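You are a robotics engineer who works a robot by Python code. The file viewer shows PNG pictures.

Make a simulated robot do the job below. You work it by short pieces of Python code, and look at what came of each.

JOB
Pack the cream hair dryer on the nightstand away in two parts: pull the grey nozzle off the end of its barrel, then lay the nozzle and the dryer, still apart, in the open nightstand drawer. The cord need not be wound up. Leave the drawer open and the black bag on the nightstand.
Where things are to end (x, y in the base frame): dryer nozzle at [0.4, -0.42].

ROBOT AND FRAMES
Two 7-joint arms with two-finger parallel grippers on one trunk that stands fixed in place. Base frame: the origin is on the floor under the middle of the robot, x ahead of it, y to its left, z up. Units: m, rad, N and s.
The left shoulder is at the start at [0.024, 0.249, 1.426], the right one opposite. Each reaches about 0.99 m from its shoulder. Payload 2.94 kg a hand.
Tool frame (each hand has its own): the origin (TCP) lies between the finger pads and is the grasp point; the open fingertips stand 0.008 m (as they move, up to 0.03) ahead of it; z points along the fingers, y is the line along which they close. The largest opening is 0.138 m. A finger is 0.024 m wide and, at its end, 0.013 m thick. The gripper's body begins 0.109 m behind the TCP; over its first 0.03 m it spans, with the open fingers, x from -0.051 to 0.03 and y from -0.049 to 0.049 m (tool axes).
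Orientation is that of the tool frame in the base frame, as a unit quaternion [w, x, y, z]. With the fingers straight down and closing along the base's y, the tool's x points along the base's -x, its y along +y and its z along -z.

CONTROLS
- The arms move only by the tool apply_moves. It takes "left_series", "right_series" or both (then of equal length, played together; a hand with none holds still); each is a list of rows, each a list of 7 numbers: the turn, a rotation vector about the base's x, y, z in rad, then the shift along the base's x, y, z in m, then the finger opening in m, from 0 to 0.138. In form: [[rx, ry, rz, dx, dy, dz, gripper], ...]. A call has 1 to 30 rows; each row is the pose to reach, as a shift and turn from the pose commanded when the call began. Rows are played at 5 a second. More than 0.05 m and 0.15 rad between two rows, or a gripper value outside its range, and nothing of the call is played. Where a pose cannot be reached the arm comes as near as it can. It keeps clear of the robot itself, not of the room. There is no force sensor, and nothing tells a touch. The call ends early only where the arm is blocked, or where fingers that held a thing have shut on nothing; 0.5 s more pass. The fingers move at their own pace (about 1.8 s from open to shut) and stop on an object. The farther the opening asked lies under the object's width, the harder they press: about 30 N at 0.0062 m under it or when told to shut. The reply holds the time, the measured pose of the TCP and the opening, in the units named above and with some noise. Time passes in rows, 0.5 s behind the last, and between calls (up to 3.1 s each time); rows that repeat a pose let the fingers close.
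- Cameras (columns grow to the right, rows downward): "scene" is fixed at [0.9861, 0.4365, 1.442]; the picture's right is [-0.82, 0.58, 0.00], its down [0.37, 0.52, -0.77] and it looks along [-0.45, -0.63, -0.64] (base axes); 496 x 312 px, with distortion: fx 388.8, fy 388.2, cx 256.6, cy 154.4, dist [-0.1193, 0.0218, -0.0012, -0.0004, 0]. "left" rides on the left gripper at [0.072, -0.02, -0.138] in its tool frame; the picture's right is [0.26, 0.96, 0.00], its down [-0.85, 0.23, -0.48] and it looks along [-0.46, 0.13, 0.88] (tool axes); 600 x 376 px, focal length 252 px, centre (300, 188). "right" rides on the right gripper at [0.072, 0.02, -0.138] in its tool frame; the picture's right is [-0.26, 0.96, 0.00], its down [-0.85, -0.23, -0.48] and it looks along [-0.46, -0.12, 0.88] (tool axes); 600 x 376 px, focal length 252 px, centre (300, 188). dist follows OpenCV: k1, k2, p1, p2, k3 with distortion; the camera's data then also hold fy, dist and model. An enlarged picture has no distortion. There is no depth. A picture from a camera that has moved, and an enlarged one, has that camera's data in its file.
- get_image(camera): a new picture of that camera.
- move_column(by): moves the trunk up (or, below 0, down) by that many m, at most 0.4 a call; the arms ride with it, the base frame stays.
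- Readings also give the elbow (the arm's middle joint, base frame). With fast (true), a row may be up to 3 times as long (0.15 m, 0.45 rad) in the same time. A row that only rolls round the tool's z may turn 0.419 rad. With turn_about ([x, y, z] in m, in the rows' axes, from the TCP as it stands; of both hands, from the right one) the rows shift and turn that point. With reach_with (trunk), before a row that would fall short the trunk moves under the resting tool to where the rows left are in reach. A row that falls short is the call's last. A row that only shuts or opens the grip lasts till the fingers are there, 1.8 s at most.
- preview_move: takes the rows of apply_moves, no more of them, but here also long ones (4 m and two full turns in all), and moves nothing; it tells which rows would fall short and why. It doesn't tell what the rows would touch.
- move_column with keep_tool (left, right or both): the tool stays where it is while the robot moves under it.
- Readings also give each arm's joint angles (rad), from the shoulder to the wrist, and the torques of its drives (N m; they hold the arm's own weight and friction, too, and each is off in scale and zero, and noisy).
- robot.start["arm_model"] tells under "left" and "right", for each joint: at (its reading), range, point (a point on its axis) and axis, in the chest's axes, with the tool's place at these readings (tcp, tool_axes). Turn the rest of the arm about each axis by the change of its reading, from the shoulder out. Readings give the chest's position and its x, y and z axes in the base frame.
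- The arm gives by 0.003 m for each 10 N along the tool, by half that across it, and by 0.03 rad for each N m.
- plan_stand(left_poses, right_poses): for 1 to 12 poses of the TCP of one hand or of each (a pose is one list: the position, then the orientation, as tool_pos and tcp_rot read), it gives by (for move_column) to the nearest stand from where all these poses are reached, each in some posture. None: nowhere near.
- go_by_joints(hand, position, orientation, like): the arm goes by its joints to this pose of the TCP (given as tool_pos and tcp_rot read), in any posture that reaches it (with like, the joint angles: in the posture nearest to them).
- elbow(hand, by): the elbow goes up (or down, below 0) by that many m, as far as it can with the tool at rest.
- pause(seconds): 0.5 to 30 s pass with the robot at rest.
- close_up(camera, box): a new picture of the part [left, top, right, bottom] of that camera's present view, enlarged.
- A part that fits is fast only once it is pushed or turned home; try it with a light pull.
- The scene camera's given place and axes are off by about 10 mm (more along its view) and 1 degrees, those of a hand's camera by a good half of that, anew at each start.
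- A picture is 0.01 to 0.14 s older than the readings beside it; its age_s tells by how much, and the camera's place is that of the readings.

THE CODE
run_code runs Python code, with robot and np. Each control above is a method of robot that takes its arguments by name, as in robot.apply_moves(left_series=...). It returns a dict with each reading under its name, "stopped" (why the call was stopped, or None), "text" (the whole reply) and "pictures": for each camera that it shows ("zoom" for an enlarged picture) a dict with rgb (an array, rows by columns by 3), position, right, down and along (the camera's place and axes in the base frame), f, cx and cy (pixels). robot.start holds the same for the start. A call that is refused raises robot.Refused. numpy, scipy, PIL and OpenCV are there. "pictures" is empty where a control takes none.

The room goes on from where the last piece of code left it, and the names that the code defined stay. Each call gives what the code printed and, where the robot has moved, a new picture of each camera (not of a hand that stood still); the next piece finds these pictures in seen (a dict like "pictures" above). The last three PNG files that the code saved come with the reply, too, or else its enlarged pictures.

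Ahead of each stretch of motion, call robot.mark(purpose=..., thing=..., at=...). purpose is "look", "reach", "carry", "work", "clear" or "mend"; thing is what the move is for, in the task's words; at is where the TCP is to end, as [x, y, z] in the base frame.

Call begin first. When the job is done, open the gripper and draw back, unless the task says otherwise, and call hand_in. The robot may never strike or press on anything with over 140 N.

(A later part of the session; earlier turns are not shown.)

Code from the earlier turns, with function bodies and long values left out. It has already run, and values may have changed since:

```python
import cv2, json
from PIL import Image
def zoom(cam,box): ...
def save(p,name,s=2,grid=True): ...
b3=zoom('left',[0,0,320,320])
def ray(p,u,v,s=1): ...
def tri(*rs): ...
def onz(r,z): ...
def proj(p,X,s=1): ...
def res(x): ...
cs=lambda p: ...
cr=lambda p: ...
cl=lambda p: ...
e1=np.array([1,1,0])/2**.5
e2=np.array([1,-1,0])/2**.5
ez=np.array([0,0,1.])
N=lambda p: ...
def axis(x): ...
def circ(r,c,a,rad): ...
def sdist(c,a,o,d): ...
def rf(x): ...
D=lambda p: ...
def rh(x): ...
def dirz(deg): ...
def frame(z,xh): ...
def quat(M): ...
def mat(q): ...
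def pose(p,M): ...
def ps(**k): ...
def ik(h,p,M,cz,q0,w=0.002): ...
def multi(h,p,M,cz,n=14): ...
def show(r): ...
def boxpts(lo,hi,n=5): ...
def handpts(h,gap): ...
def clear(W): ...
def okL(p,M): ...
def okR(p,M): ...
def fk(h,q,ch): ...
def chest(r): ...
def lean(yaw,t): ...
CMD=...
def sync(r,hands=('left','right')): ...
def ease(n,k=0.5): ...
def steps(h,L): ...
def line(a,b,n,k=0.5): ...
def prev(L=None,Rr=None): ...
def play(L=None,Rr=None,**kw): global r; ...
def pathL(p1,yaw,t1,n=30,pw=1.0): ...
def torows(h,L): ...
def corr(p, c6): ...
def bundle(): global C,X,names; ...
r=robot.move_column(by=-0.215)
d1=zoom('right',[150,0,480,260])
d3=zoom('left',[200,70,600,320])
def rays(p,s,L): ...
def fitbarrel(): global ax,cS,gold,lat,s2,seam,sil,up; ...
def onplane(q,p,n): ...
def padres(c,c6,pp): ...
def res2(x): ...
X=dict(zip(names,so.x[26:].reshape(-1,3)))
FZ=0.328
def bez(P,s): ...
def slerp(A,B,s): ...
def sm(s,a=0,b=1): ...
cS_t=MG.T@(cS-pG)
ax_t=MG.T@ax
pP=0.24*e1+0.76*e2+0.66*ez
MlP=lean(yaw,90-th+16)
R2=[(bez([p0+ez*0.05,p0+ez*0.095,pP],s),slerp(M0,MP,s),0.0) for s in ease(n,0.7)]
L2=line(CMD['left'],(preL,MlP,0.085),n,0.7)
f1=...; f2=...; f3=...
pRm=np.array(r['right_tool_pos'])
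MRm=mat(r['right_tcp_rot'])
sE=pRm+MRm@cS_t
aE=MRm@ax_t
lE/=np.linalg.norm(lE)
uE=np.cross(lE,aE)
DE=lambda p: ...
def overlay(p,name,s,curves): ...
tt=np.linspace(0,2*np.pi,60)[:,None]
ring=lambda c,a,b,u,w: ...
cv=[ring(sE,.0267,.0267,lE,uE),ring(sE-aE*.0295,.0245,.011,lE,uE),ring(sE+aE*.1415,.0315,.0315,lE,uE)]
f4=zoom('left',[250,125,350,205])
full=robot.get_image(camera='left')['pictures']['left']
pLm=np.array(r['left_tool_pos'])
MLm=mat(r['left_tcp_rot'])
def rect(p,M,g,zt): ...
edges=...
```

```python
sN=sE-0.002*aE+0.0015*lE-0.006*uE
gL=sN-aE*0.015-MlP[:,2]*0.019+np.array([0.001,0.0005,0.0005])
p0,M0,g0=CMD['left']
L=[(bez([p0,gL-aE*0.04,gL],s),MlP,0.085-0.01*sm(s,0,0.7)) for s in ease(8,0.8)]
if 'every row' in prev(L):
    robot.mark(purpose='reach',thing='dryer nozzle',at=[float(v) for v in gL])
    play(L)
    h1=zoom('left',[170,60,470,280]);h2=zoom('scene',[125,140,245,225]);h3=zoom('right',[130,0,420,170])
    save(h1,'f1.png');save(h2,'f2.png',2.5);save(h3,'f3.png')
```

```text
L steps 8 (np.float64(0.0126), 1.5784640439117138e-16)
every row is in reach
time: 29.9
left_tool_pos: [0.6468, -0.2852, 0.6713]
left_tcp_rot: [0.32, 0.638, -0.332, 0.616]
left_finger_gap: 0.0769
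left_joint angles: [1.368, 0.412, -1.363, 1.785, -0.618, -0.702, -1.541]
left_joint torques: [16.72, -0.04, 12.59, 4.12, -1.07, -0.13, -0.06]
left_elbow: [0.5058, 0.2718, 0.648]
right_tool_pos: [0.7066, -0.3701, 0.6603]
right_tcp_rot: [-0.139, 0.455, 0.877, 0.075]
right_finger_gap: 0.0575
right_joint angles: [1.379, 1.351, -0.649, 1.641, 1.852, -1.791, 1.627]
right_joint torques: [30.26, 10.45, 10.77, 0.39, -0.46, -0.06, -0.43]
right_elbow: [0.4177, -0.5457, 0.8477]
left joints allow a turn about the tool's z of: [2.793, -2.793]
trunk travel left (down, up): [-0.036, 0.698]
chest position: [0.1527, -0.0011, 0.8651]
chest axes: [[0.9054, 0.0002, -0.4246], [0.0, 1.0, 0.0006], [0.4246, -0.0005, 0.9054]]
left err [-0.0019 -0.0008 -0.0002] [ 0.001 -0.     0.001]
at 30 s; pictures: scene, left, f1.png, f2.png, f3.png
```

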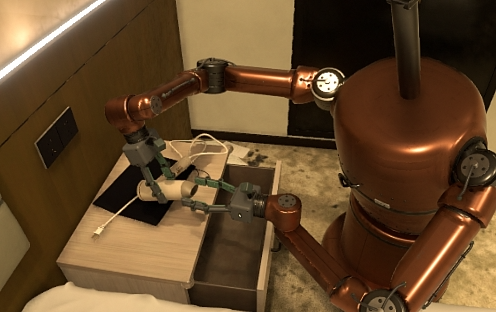

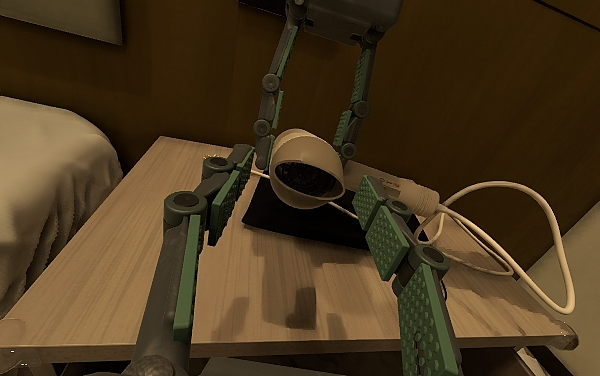

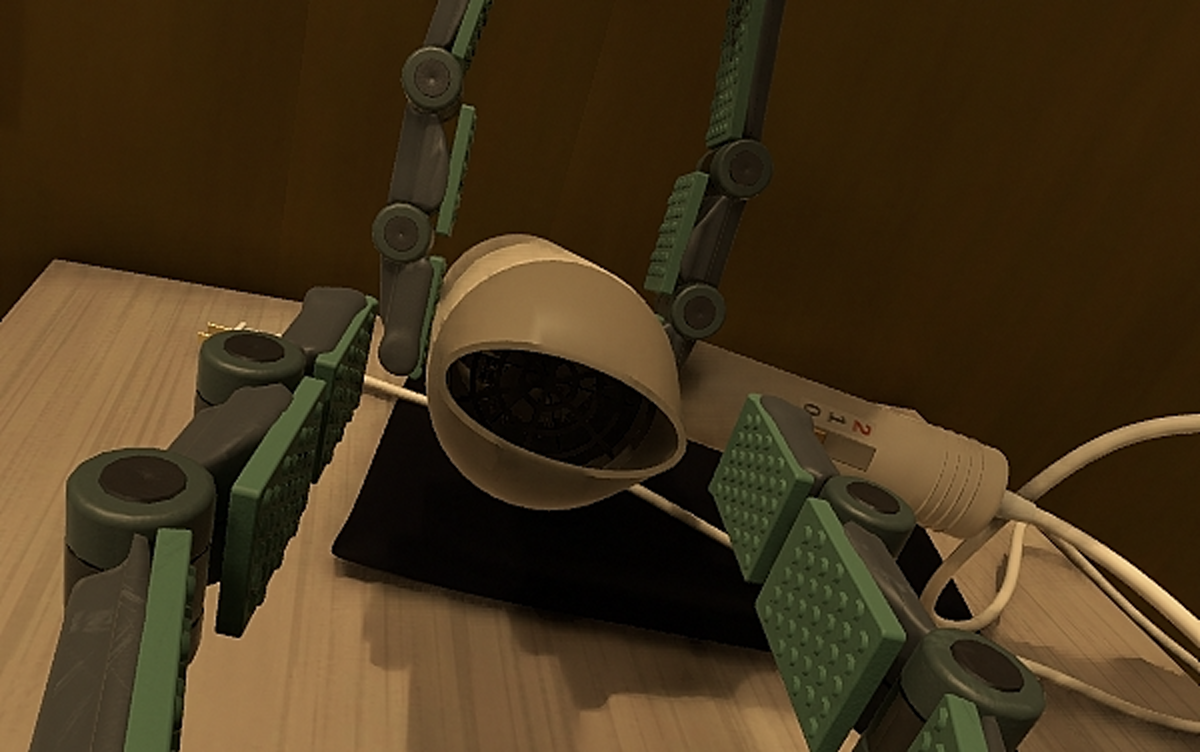

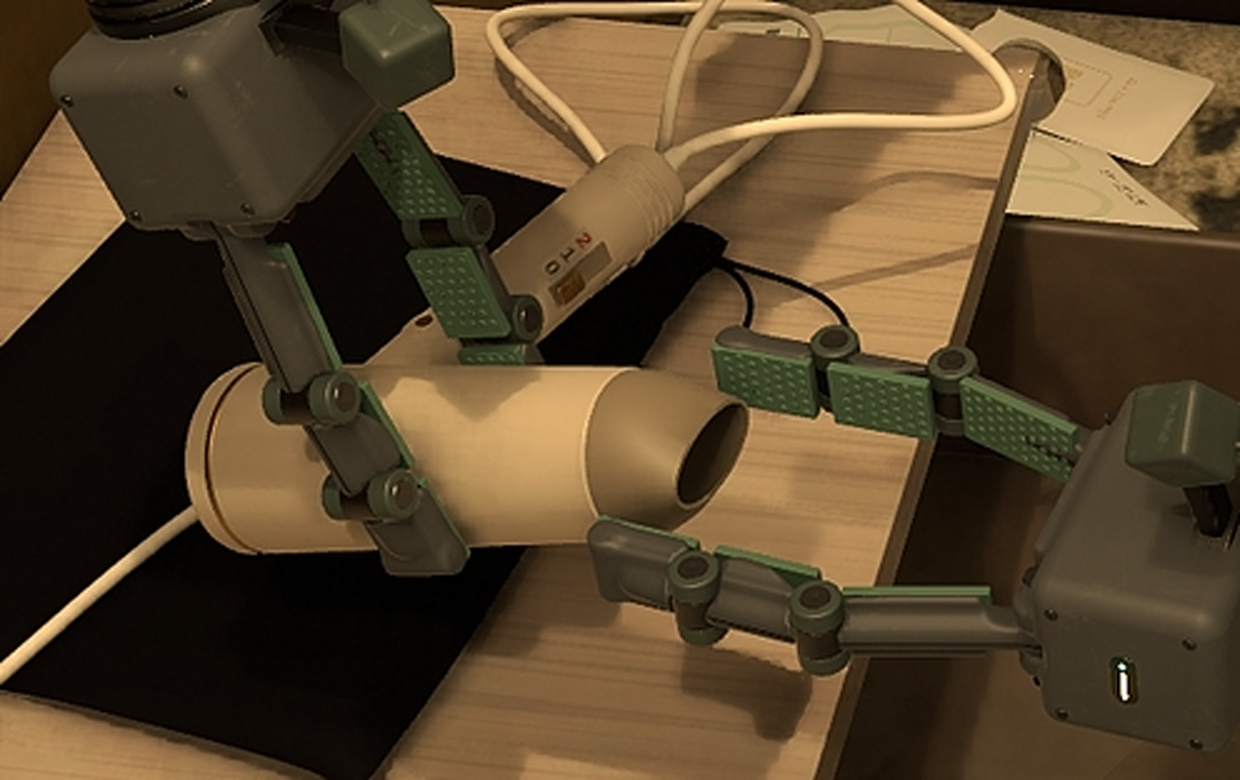

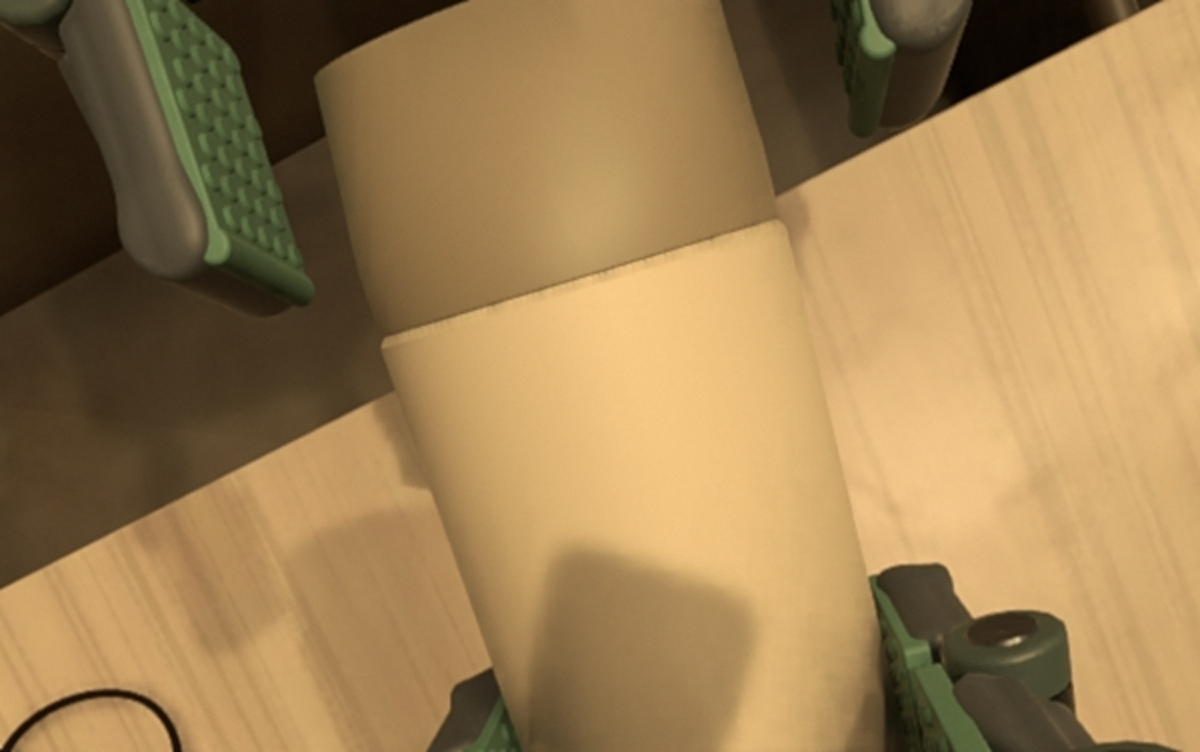

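```python
robot.mark(purpose='reach',thing='dryer nozzle',at=[float(v) for v in gL])
play([(CMD['left'][0],CMD['left'][1],0.0)])
rN=r
h1=zoom('left',[170,60,470,280]);h3=zoom('right',[130,0,420,170])
save(h1,'f1.png');save(h3,'f3.png')
```

```text
time: 31.2
left_tool_pos: [0.6463, -0.2847, 0.6715]
left_tcp_rot: [0.32, 0.639, -0.333, 0.615]
left_finger_gap: 0.0515
left_joint angles: [1.372, 0.414, -1.367, 1.789, -0.613, -0.705, -1.545]
left_joint torques: [17.06, -0.25, 12.82, 3.76, -0.96, 0.01, -0.01]
left_elbow: [0.5052, 0.2739, 0.654]
right_tool_pos: [0.7066, -0.37, 0.6603]
right_tcp_rot: [-0.14, 0.454, 0.877, 0.076]
right_finger_gap: 0.0575
right_joint angles: [1.379, 1.349, -0.649, 1.641, 1.854, -1.792, 1.627]
right_joint torques: [29.58, 10.4, 10.93, 0.72, -0.44, 0.04, -0.41]
right_elbow: [0.4177, -0.5457, 0.8477]
left joints allow a turn about the tool's z of: [2.793, -2.793]
trunk travel left (down, up): [-0.036, 0.698]
chest position: [0.1527, -0.0011, 0.8651]
chest axes: [[0.9054, 0.0003, -0.4246], [0.0, 1.0, 0.0006], [0.4246, -0.0005, 0.9054]]
left err [-0.0024 -0.0003  0.    ] [ 0.003  0.002 -0.   ]
at 31 s; pictures: scene, left, f1.png, f3.png
```

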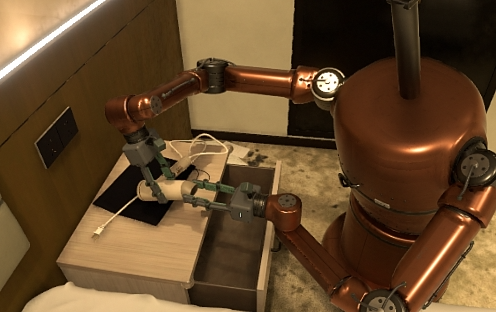

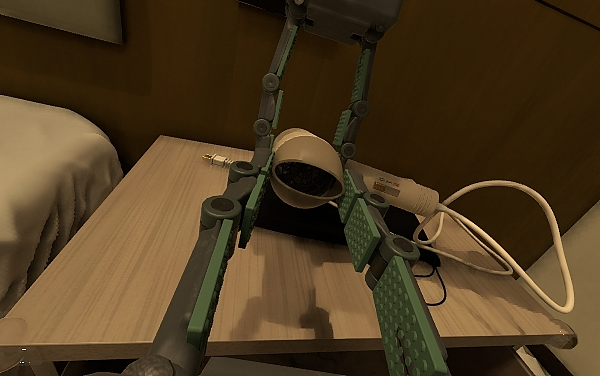

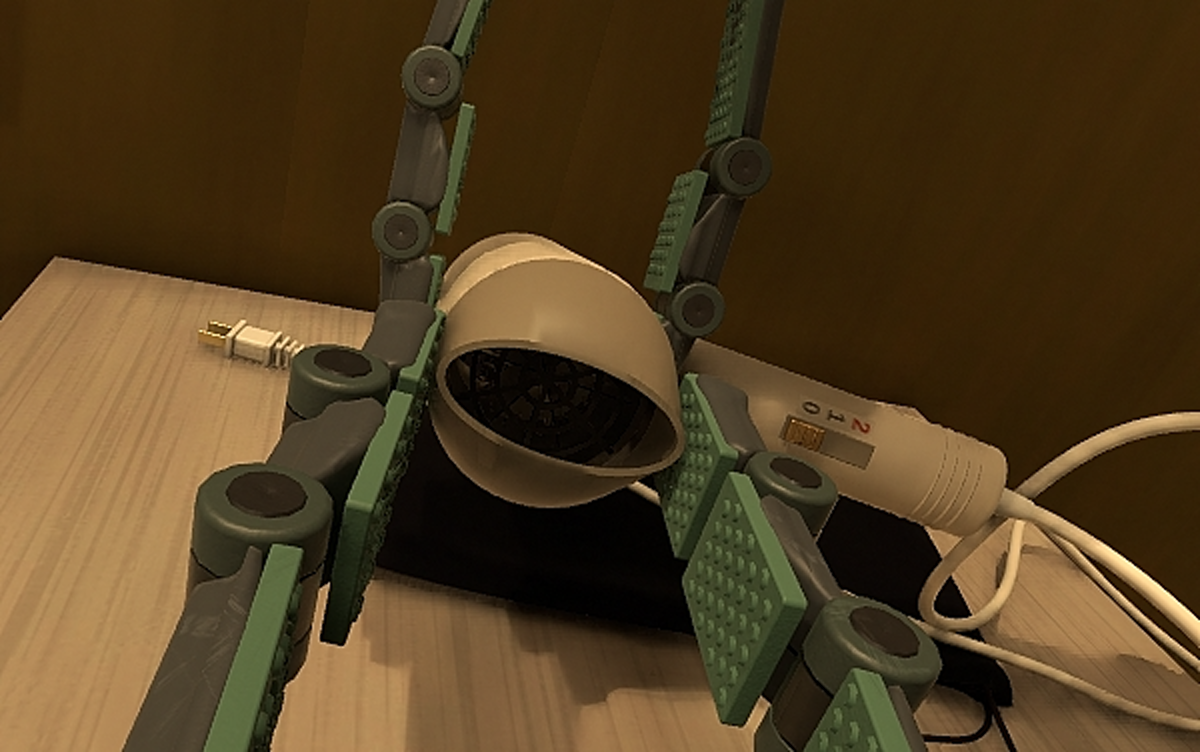

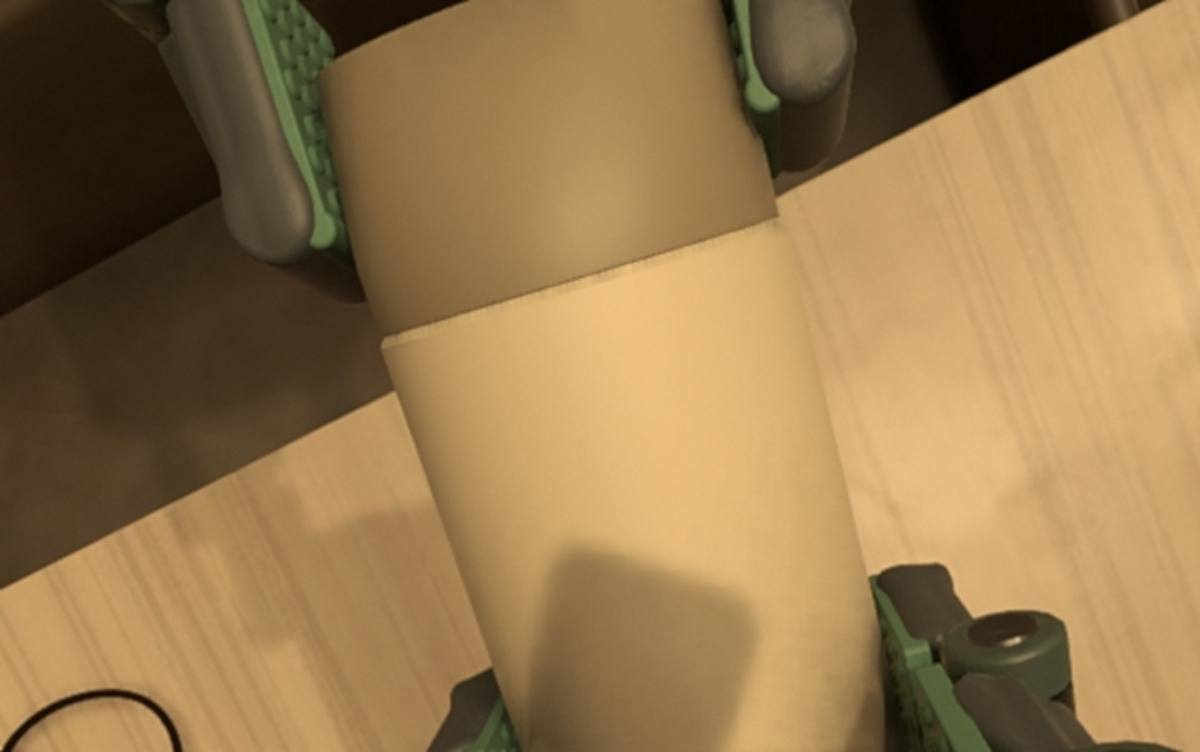

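```python
p0,M0,_=CMD['left']
L=[(p0-aE*s,M0,0.0) for s in(0.002,0.005,0.009,0.013,0.018,0.023,0.029,0.035,0.041,0.045)]
if 'every row' in prev(L):
    robot.mark(purpose='work',thing='dryer nozzle',at=[float(v) for v in L[-1][0]])
    play(L)
    h1=zoom('left',[170,60,470,280]);h2=zoom('scene',[135,145,255,225]);h3=zoom('right',[130,0,420,170])
    save(h1,'f1.png');save(h2,'f2.png',2.5);save(h3,'f3.png')
```

```text
L steps 10 (np.float64(0.006), 0.0)
every row is in reach
time: 33.6
left_tool_pos: [0.6218, -0.2491, 0.685]
left_tcp_rot: [0.321, 0.637, -0.333, 0.617]
left_finger_gap: 0.0515
left_joint angles: [1.353, 0.499, -1.382, 1.948, -0.599, -0.771, -1.58]
left_joint torques: [14.75, 1.34, 12.52, 4.09, -1.2, -0.07, -0.11]
left_elbow: [0.5008, 0.3112, 0.6539]
right_tool_pos: [0.7065, -0.3701, 0.6604]
right_tcp_rot: [-0.139, 0.454, 0.876, 0.076]
right_finger_gap: 0.0575
right_joint angles: [1.379, 1.349, -0.649, 1.641, 1.854, -1.791, 1.627]
right_joint torques: [29.99, 10.23, 10.71, 0.69, -0.55, -0.04, -0.42]
right_elbow: [0.4177, -0.5457, 0.8477]
left joints allow a turn about the tool's z of: [2.793, -2.967]
trunk travel left (down, up): [-0.036, 0.698]
chest position: [0.1526, -0.0011, 0.8651]
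chest axes: [[0.9054, 0.0002, -0.4245], [0.0001, 1.0, 0.0007], [0.4245, -0.0006, 0.9054]]
left err [-0.0023  0.0001 -0.0001] [-0.001 -0.003 -0.002]
at 34 s; pictures: scene, left, f1.png, f2.png, f3.png
```

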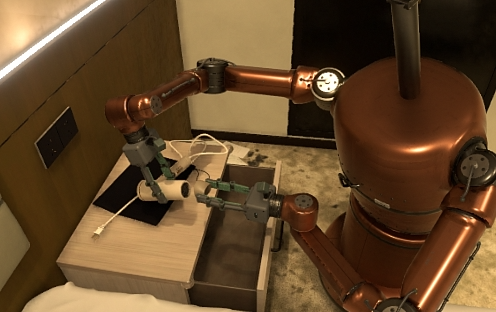

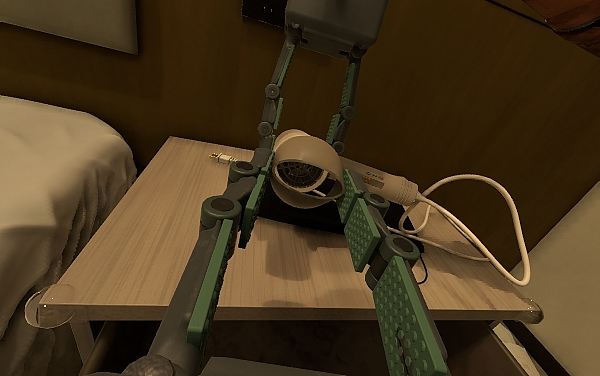

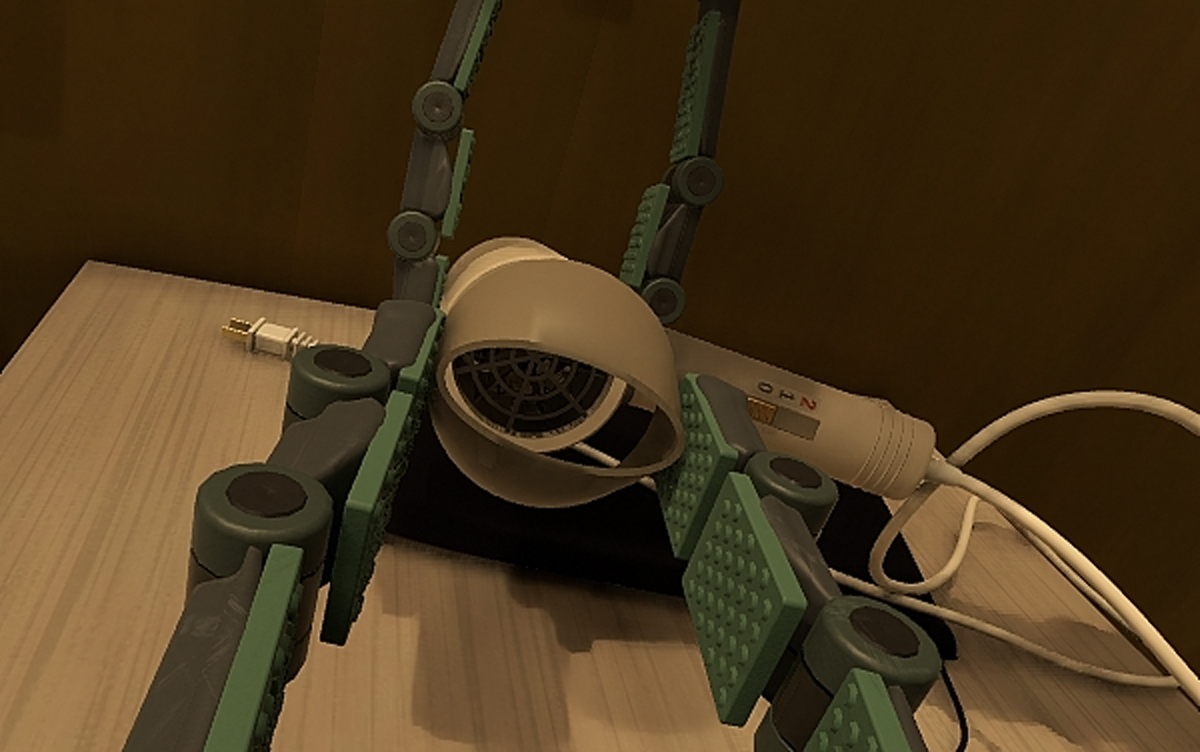

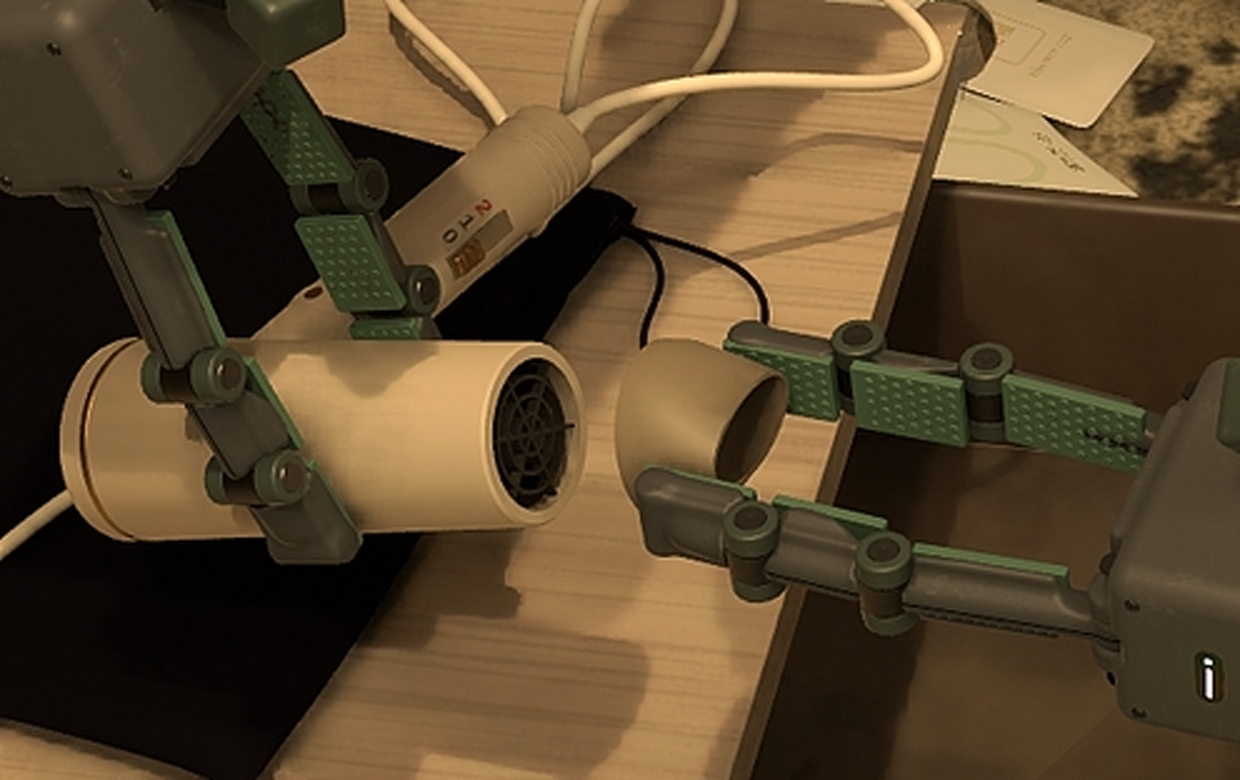

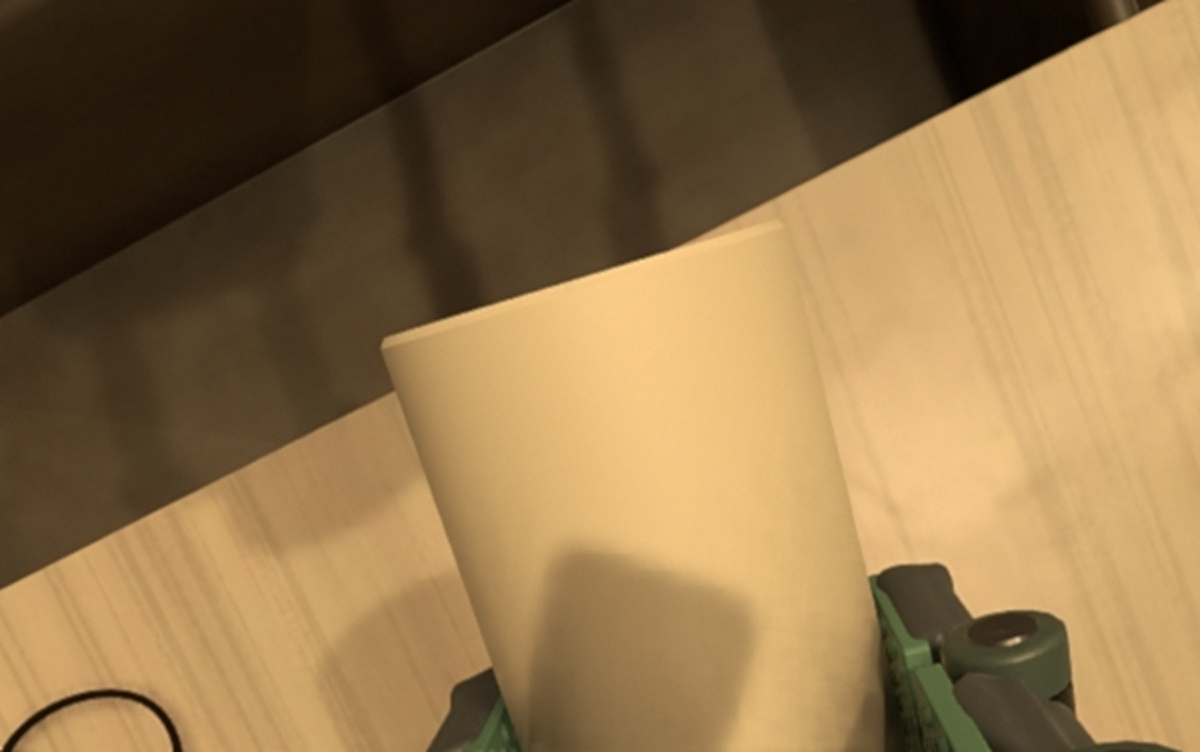

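```python
pLm=np.array(rN['left_tool_pos']);MLm=mat(rN['left_tcp_rot'])
nb_t=MLm.T@(sN-pLm);na_t=MLm.T@aE;print('nozzle base in tool',nb_t,na_t)
fl=robot.get_image(camera='left')['pictures']['left']
cp=tri(ray(cs(h2),940,52,2.5),ray(cl(fl),524,280));print('cord loop',N(cp[0]),cp[1])
u_=np.cross(na_t,[0,1,0]);u_/=np.linalg.norm(u_)
NZ=np.vstack([ring(nb_t-na_t*k,.0265,.0265,u_,np.cross(na_t,u_)) for k in(0,0.01,0.02)])
HP=np.vstack([handpts('left',0.052),NZ])
Mf=lean(-75,15.5);print('axis at placing',Mf@na_t)
tgt=np.array([0.4,-0.42,FZ]);pf=tgt-Mf@nb_t;print(pf,N(pf))
p0,M0,_=CMD['left'];print(N(p0))
W=lambda a,b,z:a*e1+b*e2+z*ez
pe=pf+ez*0.02
n=28
L=[]
for s in ease(n,0.7):
    p=bez([p0,W(0.215,0.555,0.66),W(0.04,0.562,0.50),pe+ez*0.06+e1*0.01-e2*0.012,pe],s)
    k=sm(s,-0.15,0.88);k=(k-sm(0,-0.15,0.88))/(1-sm(0,-0.15,0.88))
    L.append((p,lean(-55-20*k,88+(15.5-88)*k),0.0))
ch=chest(r);q=np.array(r['left_joint angles']);PR=fk('right',np.array(r['right_joint angles']),ch)[2]
RA=np.vstack([np.linspace(PR[1],PR[3],20),np.linspace(PR[3],PR[5],20)])
for p,M,g in L[1::2]:
    c=clear(HP@M.T+p);q,e=ik('left',p,M,ch,q);P=fk('left',q,ch)[2];Wd=HP@M.T+p
    print(N(p),c['top'],c['front'],c['inner'],c['sideR'],'wrist',N(P[5]).round(2),'elb',N(P[3]).round(2),'Rarm',np.linalg.norm(RA-P[5],axis=1).min().round(2),'cord',np.linalg.norm(Wd-cp[0],axis=1).min().round(3),q.round(1),round(e,3))
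prev(L+[(pf,Mf,0.0)])
```

```text
nozzle base in tool [-0.00440236 -0.00103751  0.03439039] [-2.65082161e-01  9.63275739e-05  9.64225823e-01]
cord loop [-0.0364  0.6346  0.5922] [0.0021, 0.0021]
axis at placing [ 4.85907055e-04 -2.18561098e-03 -9.99997493e-01]
[ 0.39771715 -0.41548895  0.3623161 ] [-0.0126  0.575   0.3623]
[0.2651 0.6175 0.6851]
[0.258  0.61   0.6811] 0.129 0.146 0.174 0.375 wrist [0.3  0.36 0.7 ] elb [0.58 0.14 0.66] Rarm 0.38 cord 0.262 [ 1.4  0.5 -1.4  2.  -0.5 -0.8 -1.6] 0.0
[0.2443 0.5997 0.672 ] 0.12 0.144 0.172 0.359 wrist [0.3  0.35 0.71] elb [0.58 0.15 0.67] Rarm 0.37 cord 0.246 [ 1.4  0.5 -1.4  2.  -0.5 -0.9 -1.6] 0.0
[0.2226 0.5889 0.6557] 0.106 0.138 0.167 0.33 wrist [0.28 0.34 0.71] elb [0.58 0.16 0.68] Rarm 0.35 cord 0.222 [ 1.5  0.5 -1.5  2.1 -0.3 -0.9 -1.7] 0.0
[0.1931 0.5792 0.6316] 0.089 0.129 0.158 0.291 wrist [0.26 0.35 0.72] elb [0.57 0.19 0.7 ] Rarm 0.32 cord 0.192 [ 1.5  0.4 -1.6  2.1 -0.2 -1.  -1.7] 0.0
[0.1578 0.5719 0.6008] 0.071 0.118 0.139 0.245 wrist [0.23 0.36 0.73] elb [0.55 0.22 0.72] Rarm 0.3 cord 0.155 [ 1.6  0.4 -1.6  2.1  0.1 -1.1 -1.8] 0.0
[0.1201 0.5671 0.5659] 0.048 0.096 0.107 0.196 wrist [0.19 0.38 0.73] elb [0.52 0.26 0.74] Rarm 0.26 cord 0.127 [ 1.7  0.3 -1.6  2.   0.3 -1.1 -1.8] 0.0
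[0.0839 0.5648 0.5298] 0.041 0.072 0.079 0.149 wrist [0.15 0.42 0.73] elb [0.48 0.29 0.75] Rarm 0.24 cord 0.119 [ 1.8  0.1 -1.6  1.9  0.5 -1.1 -1.9] 0.0
[0.0523 0.5644 0.4955] 0.048 0.056 0.057 0.109 wrist [0.11 0.45 0.72] elb [0.43 0.31 0.76] Rarm 0.21 cord 0.121 [ 1.8  0.  -1.6  1.8  0.8 -1.1 -2. ] 0.0
[0.0275 0.5653 0.4651] 0.053 0.05 0.046 0.084 wrist [0.07 0.48 0.7 ] elb [0.39 0.32 0.76] Rarm 0.2 cord 0.071 [ 1.8 -0.1 -1.6  1.6  0.9 -1.1 -2.2] 0.0
[0.0099 0.567  0.4394] 0.057 0.04 0.042 0.065 wrist [0.05 0.5  0.68] elb [0.35 0.33 0.75] Rarm 0.2 cord 0.039 [ 1.8 -0.2 -1.6  1.5  1.  -1.1 -2.2] 0.0
[-0.0014  0.5692  0.4184] 0.049 0.031 0.04 0.054 wrist [0.03 0.51 0.67] elb [0.33 0.33 0.75] Rarm 0.21 cord 0.02 [ 1.8 -0.3 -1.6  1.4  1.1 -1.1 -2.3] 0.0
[-0.0078  0.5715  0.402 ] 0.034 0.028 0.032 0.047 wrist [0.03 0.51 0.65] elb [0.32 0.32 0.74] Rarm 0.23 cord 0.02 [ 1.8 -0.3 -1.7  1.3  1.1 -1.1 -2.3] 0.0
[-0.0111  0.5736  0.3899] 0.024 0.027 0.023 0.044 wrist [0.02 0.51 0.64] elb [0.31 0.32 0.73] Rarm 0.24 cord 0.028 [ 1.8 -0.3 -1.7  1.3  1.1 -1.1 -2.3] 0.0
[-0.0126  0.575   0.3823] 0.019 0.027 0.02 0.043 wrist [0.02 0.52 0.63] elb [0.31 0.32 0.73] Rarm 0.24 cord 0.035 [ 1.8 -0.3 -1.7  1.2  1.1 -1.1 -2.3] 0.0
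L steps 29 (np.float64(0.0261), 0.095358225509468)
every row is in reach
at 34 s; pictures: scene
```

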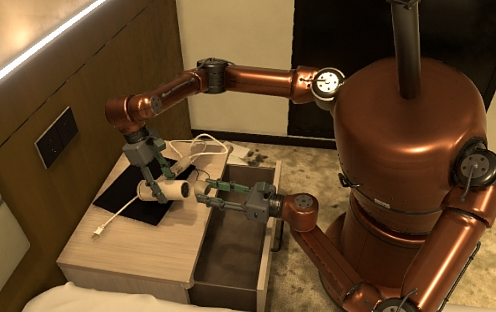

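```python
robot.mark(purpose='carry',thing='dryer nozzle',at=[float(v) for v in pf])
play(L)
k1=robot.get_image(camera='left')['pictures']['left'];k2=zoom('scene',[170,110,330,260])
def bright(p,g=0.55):
    q=dict(p);q['rgb']=(255*(p['rgb']/255.)**g).astype(np.uint8);return q
save(bright(k1),'f1.png',2.5);save(bright(k2,0.7),'f2.png',2.5)
```

```text
time: 39.6
left_tool_pos: [0.3957, -0.4151, 0.3812]
left_tcp_rot: [0.082, 0.787, -0.602, 0.105]
left_finger_gap: 0.0515
left_joint angles: [1.803, -0.339, -1.726, 1.237, 1.11, -1.045, -2.316]
left_joint torques: [12.87, -1.24, 11.73, 0.99, -1.39, 0.39, 0.01]
left_elbow: [0.4438, -0.0121, 0.7378]
right_tool_pos: [0.7067, -0.3703, 0.6602]
right_tcp_rot: [-0.139, 0.454, 0.876, 0.076]
right_finger_gap: 0.0575
right_joint angles: [1.379, 1.351, -0.649, 1.641, 1.854, -1.791, 1.627]
right_joint torques: [29.87, 10.19, 10.75, 0.17, -0.47, -0.05, -0.44]
right_elbow: [0.4177, -0.5457, 0.8477]
left joints allow a turn about the tool's z of: [0.698, -5.585]
trunk travel left (down, up): [-0.036, 0.698]
chest position: [0.1534, 0.0001, 0.8652]
chest axes: [[0.9053, 0.0004, -0.4247], [0.0, 1.0, 0.001], [0.4247, -0.0009, 0.9053]]
left err [-0.002   0.0004 -0.0011] [0.002 0.003 0.003]
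at 40 s; pictures: scene, left, f1.png, f2.png
```

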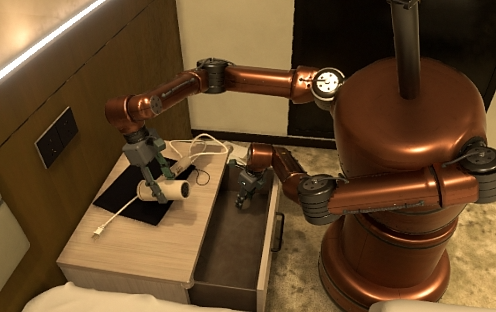

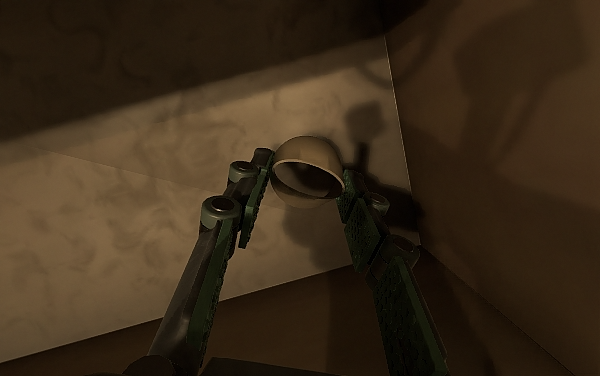

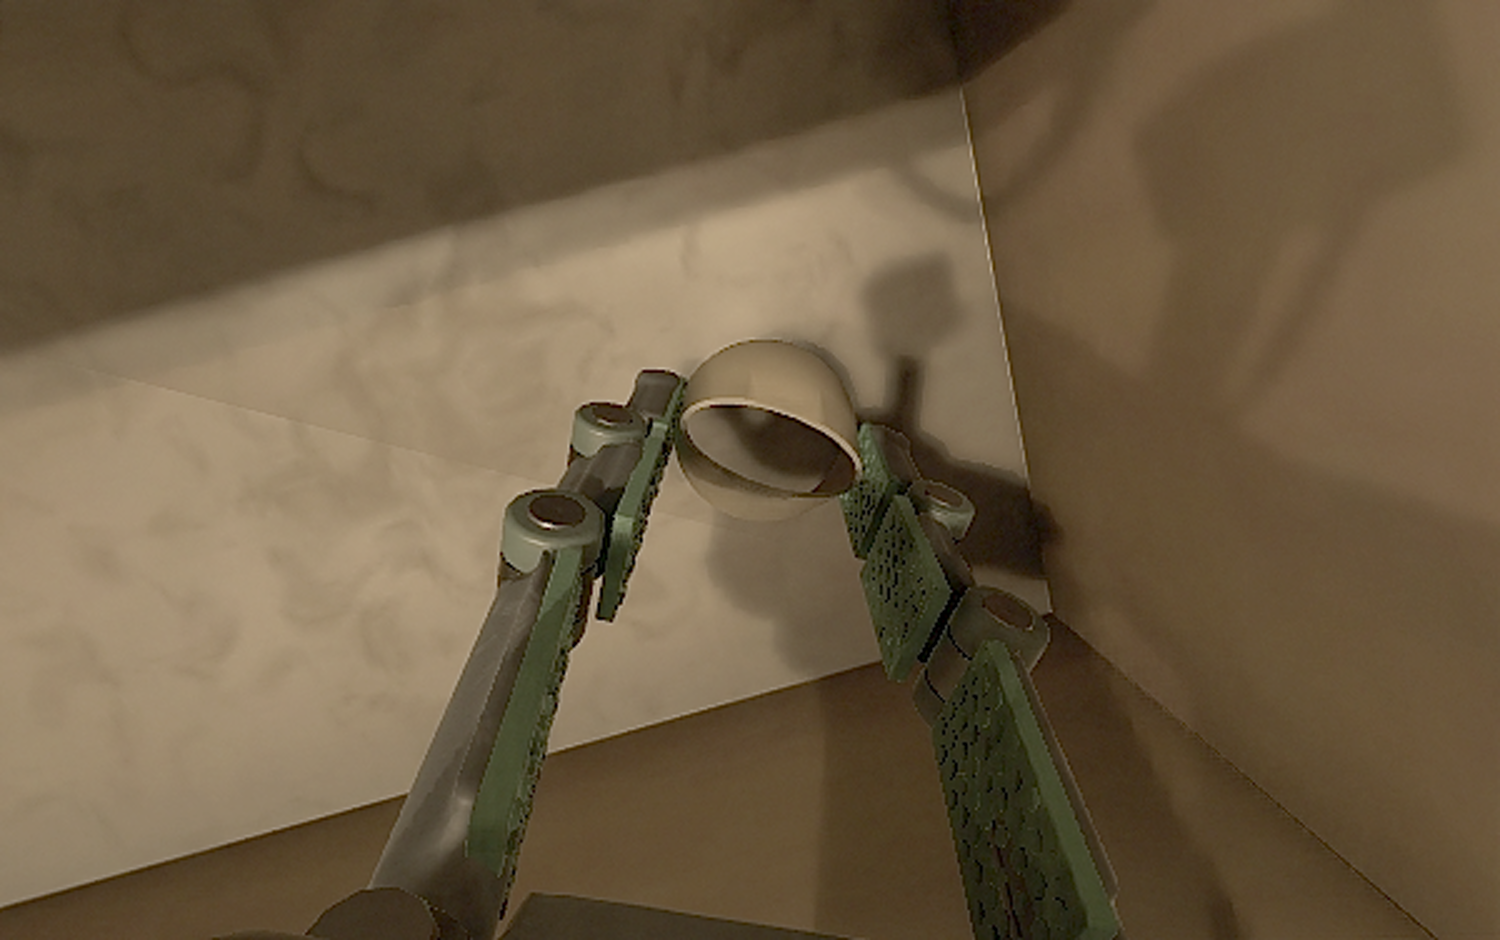

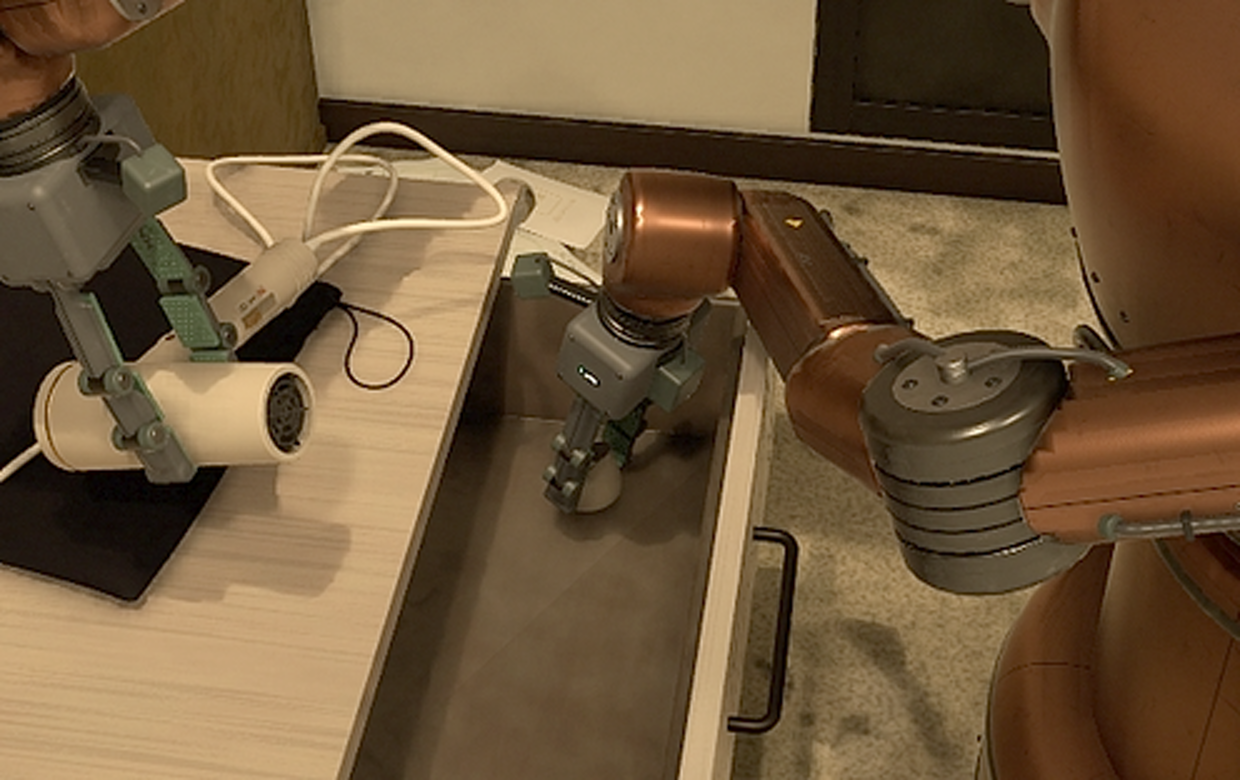

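```python
for z in(0.32,0.325,0.33,0.335):
    print(z,'now side',[N(onz(q,z))[:2] for q in rays(cl(k1),2.5,[(963,90),(1052,610)])],'d3',[N(onz(q,z))[0] for q in rays(cl(d3),2.5,[(1012,440),(993,752)])],'b3',N(onz(ray(cl(b3),275,44,2),z))[0],'| front',[N(onz(q,z))[:2] for q in rays(cl(k1),2.5,[(0,908),(880,661)])],'d1',N(onz(ray(cr(d1),1390,499,2.5),z))[1])
print('vertical corner',[N(onplane(ray(cl(k1),1437,938,2.5),e1*a,e1)) for a in(-0.10,-0.105)])
```

```text
0.32 now side [array([-0.1052,  0.6607]), array([-0.105 ,  0.4777])] d3 [np.float64(-0.111), np.float64(-0.11)] b3 -0.1048 | front [array([0.3081, 0.4784]), array([-0.0369,  0.4769])] d1 0.4767
0.325 now side [array([-0.103 ,  0.6597]), array([-0.1027,  0.4809])] d3 [np.float64(-0.1066), np.float64(-0.1056)] b3 -0.1029 | front [array([0.3006, 0.4815]), array([-0.0363,  0.4801])] d1 0.4793
0.33 now side [array([-0.1008,  0.6585]), array([-0.1004,  0.4841])] d3 [np.float64(-0.102), np.float64(-0.101)] b3 -0.1008 | front [array([0.2931, 0.4847]), array([-0.0356,  0.4832])] d1 0.4818
0.335 now side [array([-0.0985,  0.6574]), array([-0.0982,  0.4873])] d3 [np.float64(-0.0975), np.float64(-0.0966)] b3 -0.0989 | front [array([0.2857, 0.4879]), array([-0.0349,  0.4865])] d1 0.4844
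vertical corner [array([-0.1   ,  0.4826,  0.454 ]), array([-0.105 ,  0.4755,  0.4497])]
at 40 s; pictures: none, as the robot has not moved
```

```python
pf2=pf+np.array([0.002,0,0.002])
L=line(CMD['left'],(pf2,Mf,0.0),5,0.7)
if 'every row' in prev(L):
    robot.mark(purpose='carry',thing='dryer nozzle',at=[float(v) for v in pf2])
    play(L)
    save(bright(zoom('left',[200,90,420,260])),'f1.png');save(bright(zoom('scene',[215,175,275,225]),0.6),'f2.png')
```

```text
L steps 5 (np.float64(0.0048), 0.0)
every row is in reach
time: 41.1
left_tool_pos: [0.3983, -0.4154, 0.3635]
left_tcp_rot: [0.082, 0.787, -0.602, 0.105]
left_finger_gap: 0.0515
left_joint angles: [1.772, -0.354, -1.756, 1.19, 1.103, -1.016, -2.335]
left_joint torques: [12.72, -1.26, 11.4, 1.12, -1.33, 0.45, -0.02]
left_elbow: [0.4356, -0.0149, 0.7297]
right_tool_pos: [0.7067, -0.3703, 0.6602]
right_tcp_rot: [-0.14, 0.454, 0.877, 0.076]
right_finger_gap: 0.0575
right_joint angles: [1.379, 1.351, -0.649, 1.641, 1.854, -1.791, 1.627]
right_joint torques: [29.74, 10.18, 10.9, 0.34, -0.5, -0.02, -0.46]
right_elbow: [0.4177, -0.5457, 0.8477]
left joints allow a turn about the tool's z of: [0.698, -5.585]
trunk travel left (down, up): [-0.036, 0.698]
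chest position: [0.1534, 0.0001, 0.8652]
chest axes: [[0.9053, 0.0004, -0.4247], [0.0, 1.0, 0.0009], [0.4247, -0.0008, 0.9053]]
left err [-0.0014  0.0001 -0.0008] [0.002 0.003 0.003]
at 41 s; pictures: scene, left, f1.png, f2.png
```

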